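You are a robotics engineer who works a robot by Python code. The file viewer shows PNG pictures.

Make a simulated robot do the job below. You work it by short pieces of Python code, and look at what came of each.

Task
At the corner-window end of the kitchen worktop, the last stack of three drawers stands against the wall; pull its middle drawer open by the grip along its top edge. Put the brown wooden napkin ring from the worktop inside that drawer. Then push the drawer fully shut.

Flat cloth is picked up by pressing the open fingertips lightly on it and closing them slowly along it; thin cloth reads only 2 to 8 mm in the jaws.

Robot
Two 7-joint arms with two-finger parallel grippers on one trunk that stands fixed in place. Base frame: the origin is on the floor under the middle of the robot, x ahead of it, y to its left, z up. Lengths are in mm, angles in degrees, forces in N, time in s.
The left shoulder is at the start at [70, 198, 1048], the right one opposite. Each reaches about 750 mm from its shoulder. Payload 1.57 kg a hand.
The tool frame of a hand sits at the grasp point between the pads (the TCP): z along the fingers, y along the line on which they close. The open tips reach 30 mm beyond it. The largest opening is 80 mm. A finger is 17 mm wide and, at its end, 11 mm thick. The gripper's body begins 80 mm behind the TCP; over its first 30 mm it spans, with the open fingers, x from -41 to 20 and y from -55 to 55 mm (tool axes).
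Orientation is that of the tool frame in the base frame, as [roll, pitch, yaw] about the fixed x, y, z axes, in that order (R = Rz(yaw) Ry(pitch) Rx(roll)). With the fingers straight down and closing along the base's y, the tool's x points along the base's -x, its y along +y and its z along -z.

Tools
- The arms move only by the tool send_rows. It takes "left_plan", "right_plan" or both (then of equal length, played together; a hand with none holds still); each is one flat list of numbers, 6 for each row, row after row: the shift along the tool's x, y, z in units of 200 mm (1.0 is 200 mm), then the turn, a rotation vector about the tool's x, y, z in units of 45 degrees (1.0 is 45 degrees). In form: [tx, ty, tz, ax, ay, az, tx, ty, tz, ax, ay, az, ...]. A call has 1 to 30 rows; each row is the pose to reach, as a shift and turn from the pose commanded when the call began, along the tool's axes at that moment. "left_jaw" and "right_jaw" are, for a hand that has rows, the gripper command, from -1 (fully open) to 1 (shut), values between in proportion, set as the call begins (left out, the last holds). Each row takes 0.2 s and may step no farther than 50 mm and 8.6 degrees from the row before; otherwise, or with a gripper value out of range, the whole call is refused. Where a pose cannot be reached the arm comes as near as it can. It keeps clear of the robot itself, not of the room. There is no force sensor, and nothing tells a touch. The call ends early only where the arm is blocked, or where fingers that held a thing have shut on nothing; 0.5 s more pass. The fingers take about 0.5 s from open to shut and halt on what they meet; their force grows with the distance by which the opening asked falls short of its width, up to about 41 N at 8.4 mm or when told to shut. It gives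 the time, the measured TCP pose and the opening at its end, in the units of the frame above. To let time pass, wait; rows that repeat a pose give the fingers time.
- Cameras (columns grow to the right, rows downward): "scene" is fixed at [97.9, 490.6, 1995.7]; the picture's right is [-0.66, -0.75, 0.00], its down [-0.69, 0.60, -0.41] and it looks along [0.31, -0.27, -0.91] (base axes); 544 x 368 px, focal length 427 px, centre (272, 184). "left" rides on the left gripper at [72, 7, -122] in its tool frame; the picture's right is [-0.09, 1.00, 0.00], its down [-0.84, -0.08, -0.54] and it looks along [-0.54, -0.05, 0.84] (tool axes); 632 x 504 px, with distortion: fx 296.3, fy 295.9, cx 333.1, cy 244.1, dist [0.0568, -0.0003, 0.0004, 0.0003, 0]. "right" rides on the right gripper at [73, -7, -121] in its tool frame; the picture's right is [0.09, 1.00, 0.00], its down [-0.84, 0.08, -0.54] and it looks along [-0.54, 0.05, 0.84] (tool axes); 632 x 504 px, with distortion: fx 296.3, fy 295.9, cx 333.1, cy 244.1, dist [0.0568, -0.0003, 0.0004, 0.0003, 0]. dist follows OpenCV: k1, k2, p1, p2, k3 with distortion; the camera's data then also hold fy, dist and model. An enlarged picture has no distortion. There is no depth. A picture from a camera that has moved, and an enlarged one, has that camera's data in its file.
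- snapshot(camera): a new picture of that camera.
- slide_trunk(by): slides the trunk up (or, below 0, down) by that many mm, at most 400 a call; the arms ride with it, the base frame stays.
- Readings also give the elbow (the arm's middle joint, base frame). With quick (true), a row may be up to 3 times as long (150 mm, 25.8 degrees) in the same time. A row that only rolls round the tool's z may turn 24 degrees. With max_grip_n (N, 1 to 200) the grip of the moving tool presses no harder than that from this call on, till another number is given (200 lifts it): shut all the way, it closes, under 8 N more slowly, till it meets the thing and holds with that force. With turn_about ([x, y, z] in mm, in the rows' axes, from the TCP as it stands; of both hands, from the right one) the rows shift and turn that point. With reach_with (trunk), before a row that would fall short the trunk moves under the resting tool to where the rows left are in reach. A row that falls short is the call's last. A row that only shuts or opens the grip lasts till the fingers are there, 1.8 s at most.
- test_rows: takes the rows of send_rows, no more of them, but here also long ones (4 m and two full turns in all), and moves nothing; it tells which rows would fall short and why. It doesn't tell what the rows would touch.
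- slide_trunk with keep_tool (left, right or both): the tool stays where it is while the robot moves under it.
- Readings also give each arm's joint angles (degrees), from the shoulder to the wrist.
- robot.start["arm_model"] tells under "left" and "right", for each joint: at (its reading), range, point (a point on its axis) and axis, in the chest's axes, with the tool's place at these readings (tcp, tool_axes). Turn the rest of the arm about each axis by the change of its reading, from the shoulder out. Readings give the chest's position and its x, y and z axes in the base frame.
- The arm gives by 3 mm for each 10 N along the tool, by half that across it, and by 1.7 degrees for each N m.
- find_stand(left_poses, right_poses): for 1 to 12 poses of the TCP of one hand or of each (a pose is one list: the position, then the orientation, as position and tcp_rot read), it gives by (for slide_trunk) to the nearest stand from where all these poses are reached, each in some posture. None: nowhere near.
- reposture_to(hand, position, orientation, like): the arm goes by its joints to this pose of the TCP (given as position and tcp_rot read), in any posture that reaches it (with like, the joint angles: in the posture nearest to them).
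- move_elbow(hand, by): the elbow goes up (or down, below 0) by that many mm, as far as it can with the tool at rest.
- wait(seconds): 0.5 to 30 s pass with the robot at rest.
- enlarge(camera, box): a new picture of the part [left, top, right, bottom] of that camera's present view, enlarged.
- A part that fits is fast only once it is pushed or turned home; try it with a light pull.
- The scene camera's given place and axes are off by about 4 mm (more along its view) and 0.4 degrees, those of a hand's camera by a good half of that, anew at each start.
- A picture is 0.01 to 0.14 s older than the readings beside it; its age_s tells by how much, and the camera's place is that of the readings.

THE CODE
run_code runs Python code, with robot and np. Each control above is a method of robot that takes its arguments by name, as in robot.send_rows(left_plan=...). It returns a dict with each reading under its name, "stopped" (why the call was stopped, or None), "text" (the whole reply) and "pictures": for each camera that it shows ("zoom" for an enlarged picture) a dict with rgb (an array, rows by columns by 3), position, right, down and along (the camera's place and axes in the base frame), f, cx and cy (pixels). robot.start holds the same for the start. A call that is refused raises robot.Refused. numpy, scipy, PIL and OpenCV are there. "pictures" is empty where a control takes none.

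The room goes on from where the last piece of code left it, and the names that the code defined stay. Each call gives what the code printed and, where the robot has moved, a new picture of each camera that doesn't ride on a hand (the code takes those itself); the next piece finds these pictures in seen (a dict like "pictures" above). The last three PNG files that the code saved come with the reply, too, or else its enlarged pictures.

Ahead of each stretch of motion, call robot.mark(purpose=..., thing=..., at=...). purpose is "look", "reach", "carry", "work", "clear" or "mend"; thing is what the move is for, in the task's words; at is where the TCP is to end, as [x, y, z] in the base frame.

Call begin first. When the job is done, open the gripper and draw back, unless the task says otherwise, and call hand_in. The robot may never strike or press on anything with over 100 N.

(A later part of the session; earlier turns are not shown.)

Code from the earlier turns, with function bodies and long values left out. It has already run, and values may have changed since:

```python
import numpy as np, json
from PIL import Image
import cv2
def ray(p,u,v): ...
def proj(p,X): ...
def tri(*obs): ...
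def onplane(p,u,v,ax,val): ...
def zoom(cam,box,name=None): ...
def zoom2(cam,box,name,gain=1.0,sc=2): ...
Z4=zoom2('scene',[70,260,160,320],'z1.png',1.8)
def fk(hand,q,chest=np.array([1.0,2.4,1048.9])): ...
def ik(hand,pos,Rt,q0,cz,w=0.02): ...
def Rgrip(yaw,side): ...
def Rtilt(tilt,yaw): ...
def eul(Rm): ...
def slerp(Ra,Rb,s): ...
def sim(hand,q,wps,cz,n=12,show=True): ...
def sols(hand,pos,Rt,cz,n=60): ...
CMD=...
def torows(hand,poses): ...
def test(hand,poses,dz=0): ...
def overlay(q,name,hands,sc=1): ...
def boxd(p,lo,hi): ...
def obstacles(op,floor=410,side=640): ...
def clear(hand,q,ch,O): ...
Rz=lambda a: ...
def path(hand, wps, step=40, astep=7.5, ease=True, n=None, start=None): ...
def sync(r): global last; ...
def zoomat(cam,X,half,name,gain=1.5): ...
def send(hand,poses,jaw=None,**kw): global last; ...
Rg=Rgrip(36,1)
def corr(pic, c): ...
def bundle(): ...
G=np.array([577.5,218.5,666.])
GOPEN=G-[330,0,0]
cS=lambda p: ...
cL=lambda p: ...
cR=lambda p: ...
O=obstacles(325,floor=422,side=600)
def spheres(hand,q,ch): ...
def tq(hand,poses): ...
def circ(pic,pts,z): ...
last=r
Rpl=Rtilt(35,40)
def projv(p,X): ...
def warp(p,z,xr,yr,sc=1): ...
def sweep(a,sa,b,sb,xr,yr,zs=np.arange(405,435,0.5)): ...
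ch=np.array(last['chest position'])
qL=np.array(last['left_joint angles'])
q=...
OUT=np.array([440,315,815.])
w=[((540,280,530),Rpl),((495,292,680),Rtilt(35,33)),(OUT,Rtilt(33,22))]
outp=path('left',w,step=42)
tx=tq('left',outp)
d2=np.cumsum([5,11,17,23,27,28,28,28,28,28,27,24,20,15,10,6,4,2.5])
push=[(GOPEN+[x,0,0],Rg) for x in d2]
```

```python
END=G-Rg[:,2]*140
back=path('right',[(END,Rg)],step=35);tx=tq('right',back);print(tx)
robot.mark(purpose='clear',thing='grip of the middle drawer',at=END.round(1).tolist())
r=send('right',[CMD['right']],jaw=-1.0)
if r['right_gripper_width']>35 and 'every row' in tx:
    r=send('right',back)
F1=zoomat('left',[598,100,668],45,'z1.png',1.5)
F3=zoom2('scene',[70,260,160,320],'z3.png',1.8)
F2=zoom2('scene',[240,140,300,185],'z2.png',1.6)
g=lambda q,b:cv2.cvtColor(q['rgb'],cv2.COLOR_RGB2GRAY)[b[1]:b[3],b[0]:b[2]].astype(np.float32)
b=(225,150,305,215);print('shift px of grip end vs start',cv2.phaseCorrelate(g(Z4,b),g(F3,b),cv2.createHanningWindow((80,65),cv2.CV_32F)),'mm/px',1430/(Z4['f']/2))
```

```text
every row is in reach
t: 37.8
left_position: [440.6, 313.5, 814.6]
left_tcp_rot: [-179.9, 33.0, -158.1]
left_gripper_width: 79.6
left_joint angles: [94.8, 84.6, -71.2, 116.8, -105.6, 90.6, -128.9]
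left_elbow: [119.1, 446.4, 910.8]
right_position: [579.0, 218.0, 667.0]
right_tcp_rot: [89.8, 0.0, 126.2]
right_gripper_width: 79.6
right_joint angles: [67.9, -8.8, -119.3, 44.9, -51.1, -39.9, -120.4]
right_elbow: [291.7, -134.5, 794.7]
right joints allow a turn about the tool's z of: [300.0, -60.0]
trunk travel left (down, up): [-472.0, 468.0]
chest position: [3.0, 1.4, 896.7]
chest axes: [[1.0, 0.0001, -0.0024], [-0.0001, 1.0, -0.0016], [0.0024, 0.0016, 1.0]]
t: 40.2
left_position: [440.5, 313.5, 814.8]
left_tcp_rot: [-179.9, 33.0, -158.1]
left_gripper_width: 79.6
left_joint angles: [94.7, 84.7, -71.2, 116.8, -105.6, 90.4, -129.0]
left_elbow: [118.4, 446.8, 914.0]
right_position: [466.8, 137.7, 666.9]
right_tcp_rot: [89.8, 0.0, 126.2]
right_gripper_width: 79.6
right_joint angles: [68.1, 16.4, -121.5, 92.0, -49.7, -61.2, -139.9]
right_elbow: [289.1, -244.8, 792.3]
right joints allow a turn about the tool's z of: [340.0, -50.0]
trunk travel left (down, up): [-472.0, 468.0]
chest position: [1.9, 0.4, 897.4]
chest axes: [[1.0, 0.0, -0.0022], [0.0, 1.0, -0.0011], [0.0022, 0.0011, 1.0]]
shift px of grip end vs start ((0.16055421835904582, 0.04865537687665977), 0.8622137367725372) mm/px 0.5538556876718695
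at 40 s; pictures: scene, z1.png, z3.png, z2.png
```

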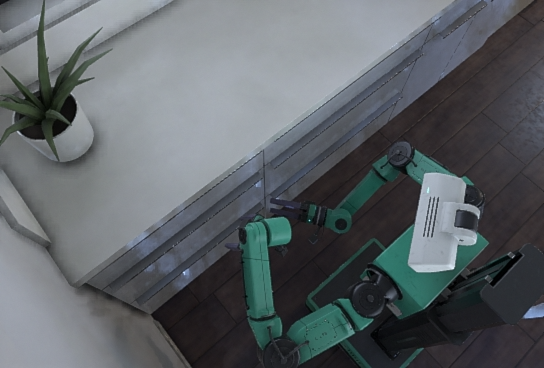

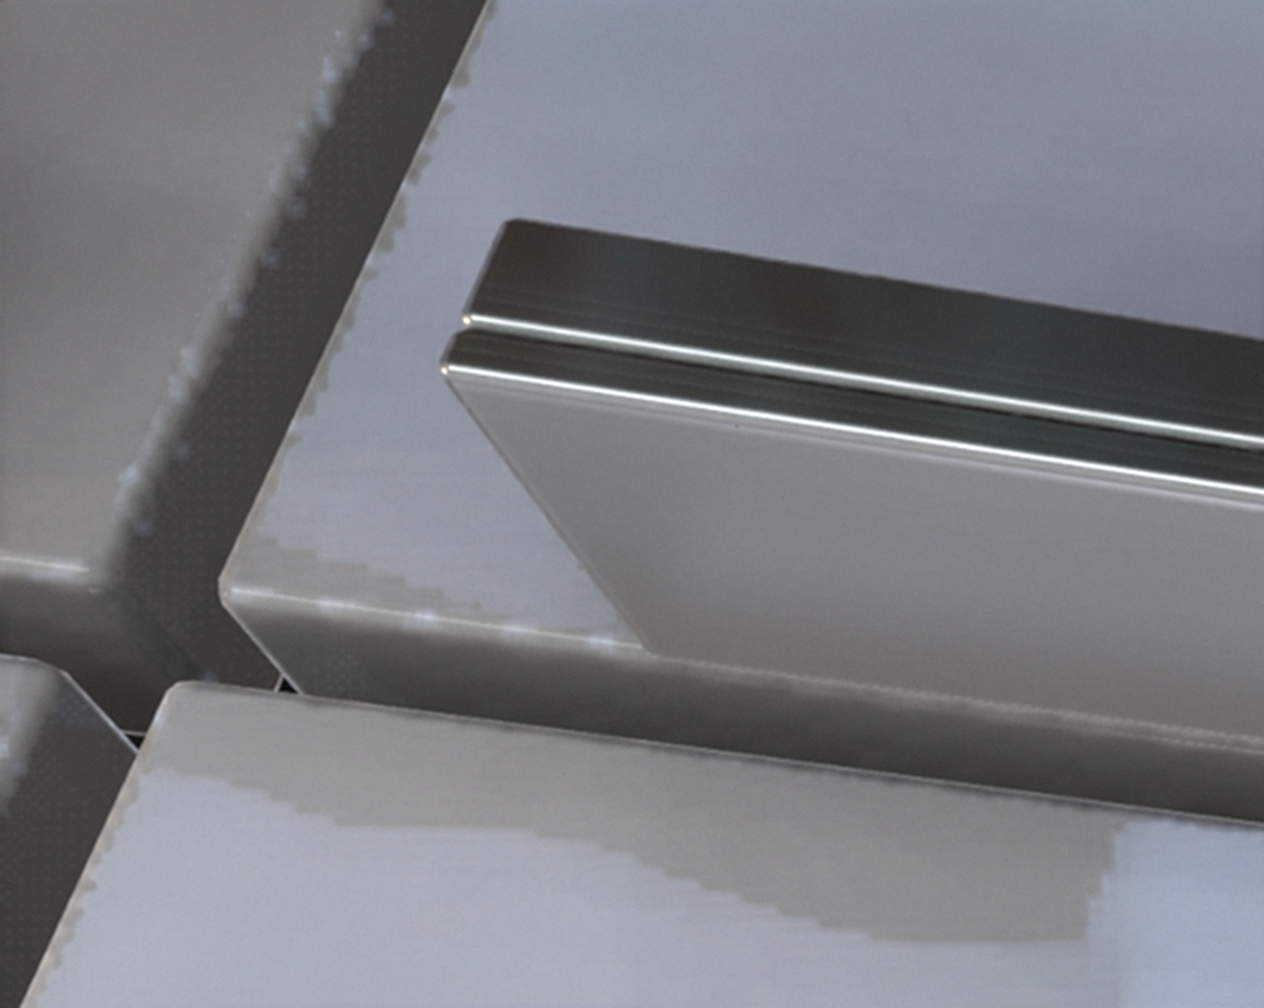

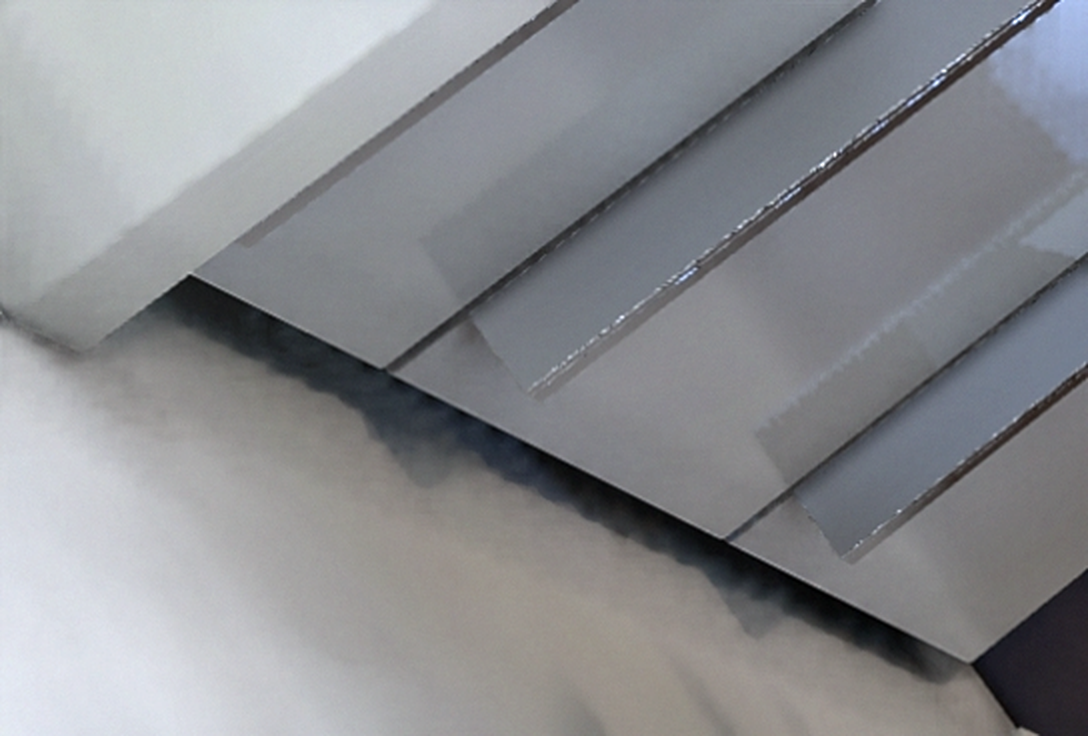

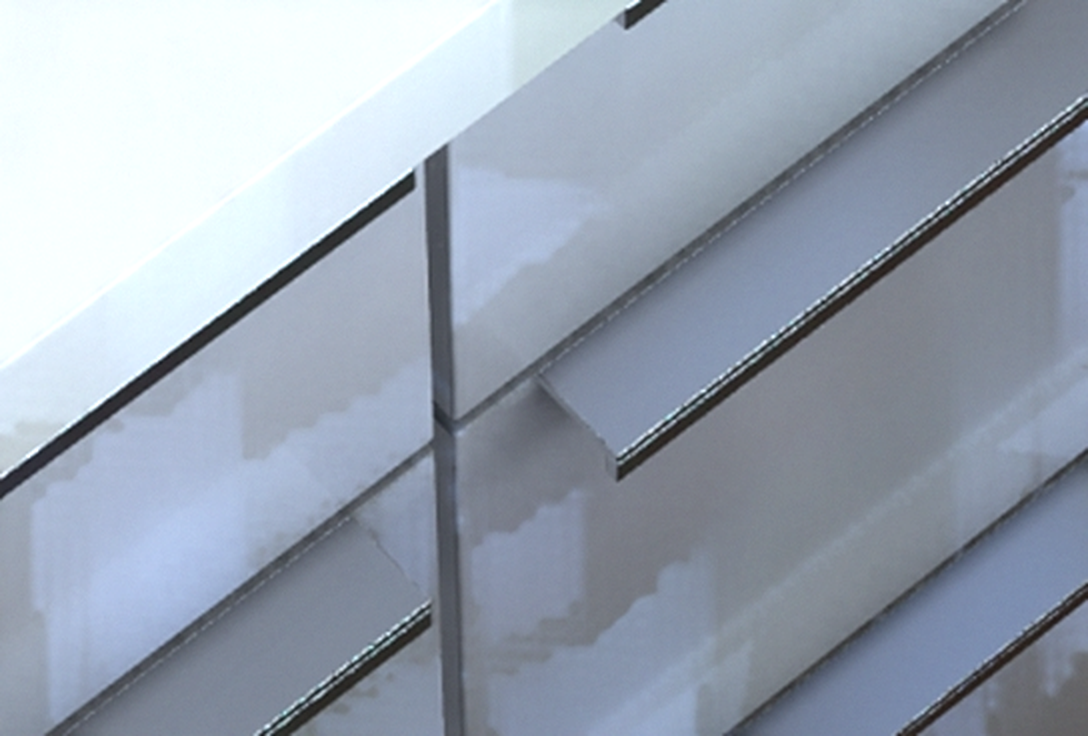

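Request:
hand_in()

```text
Handed in.
```

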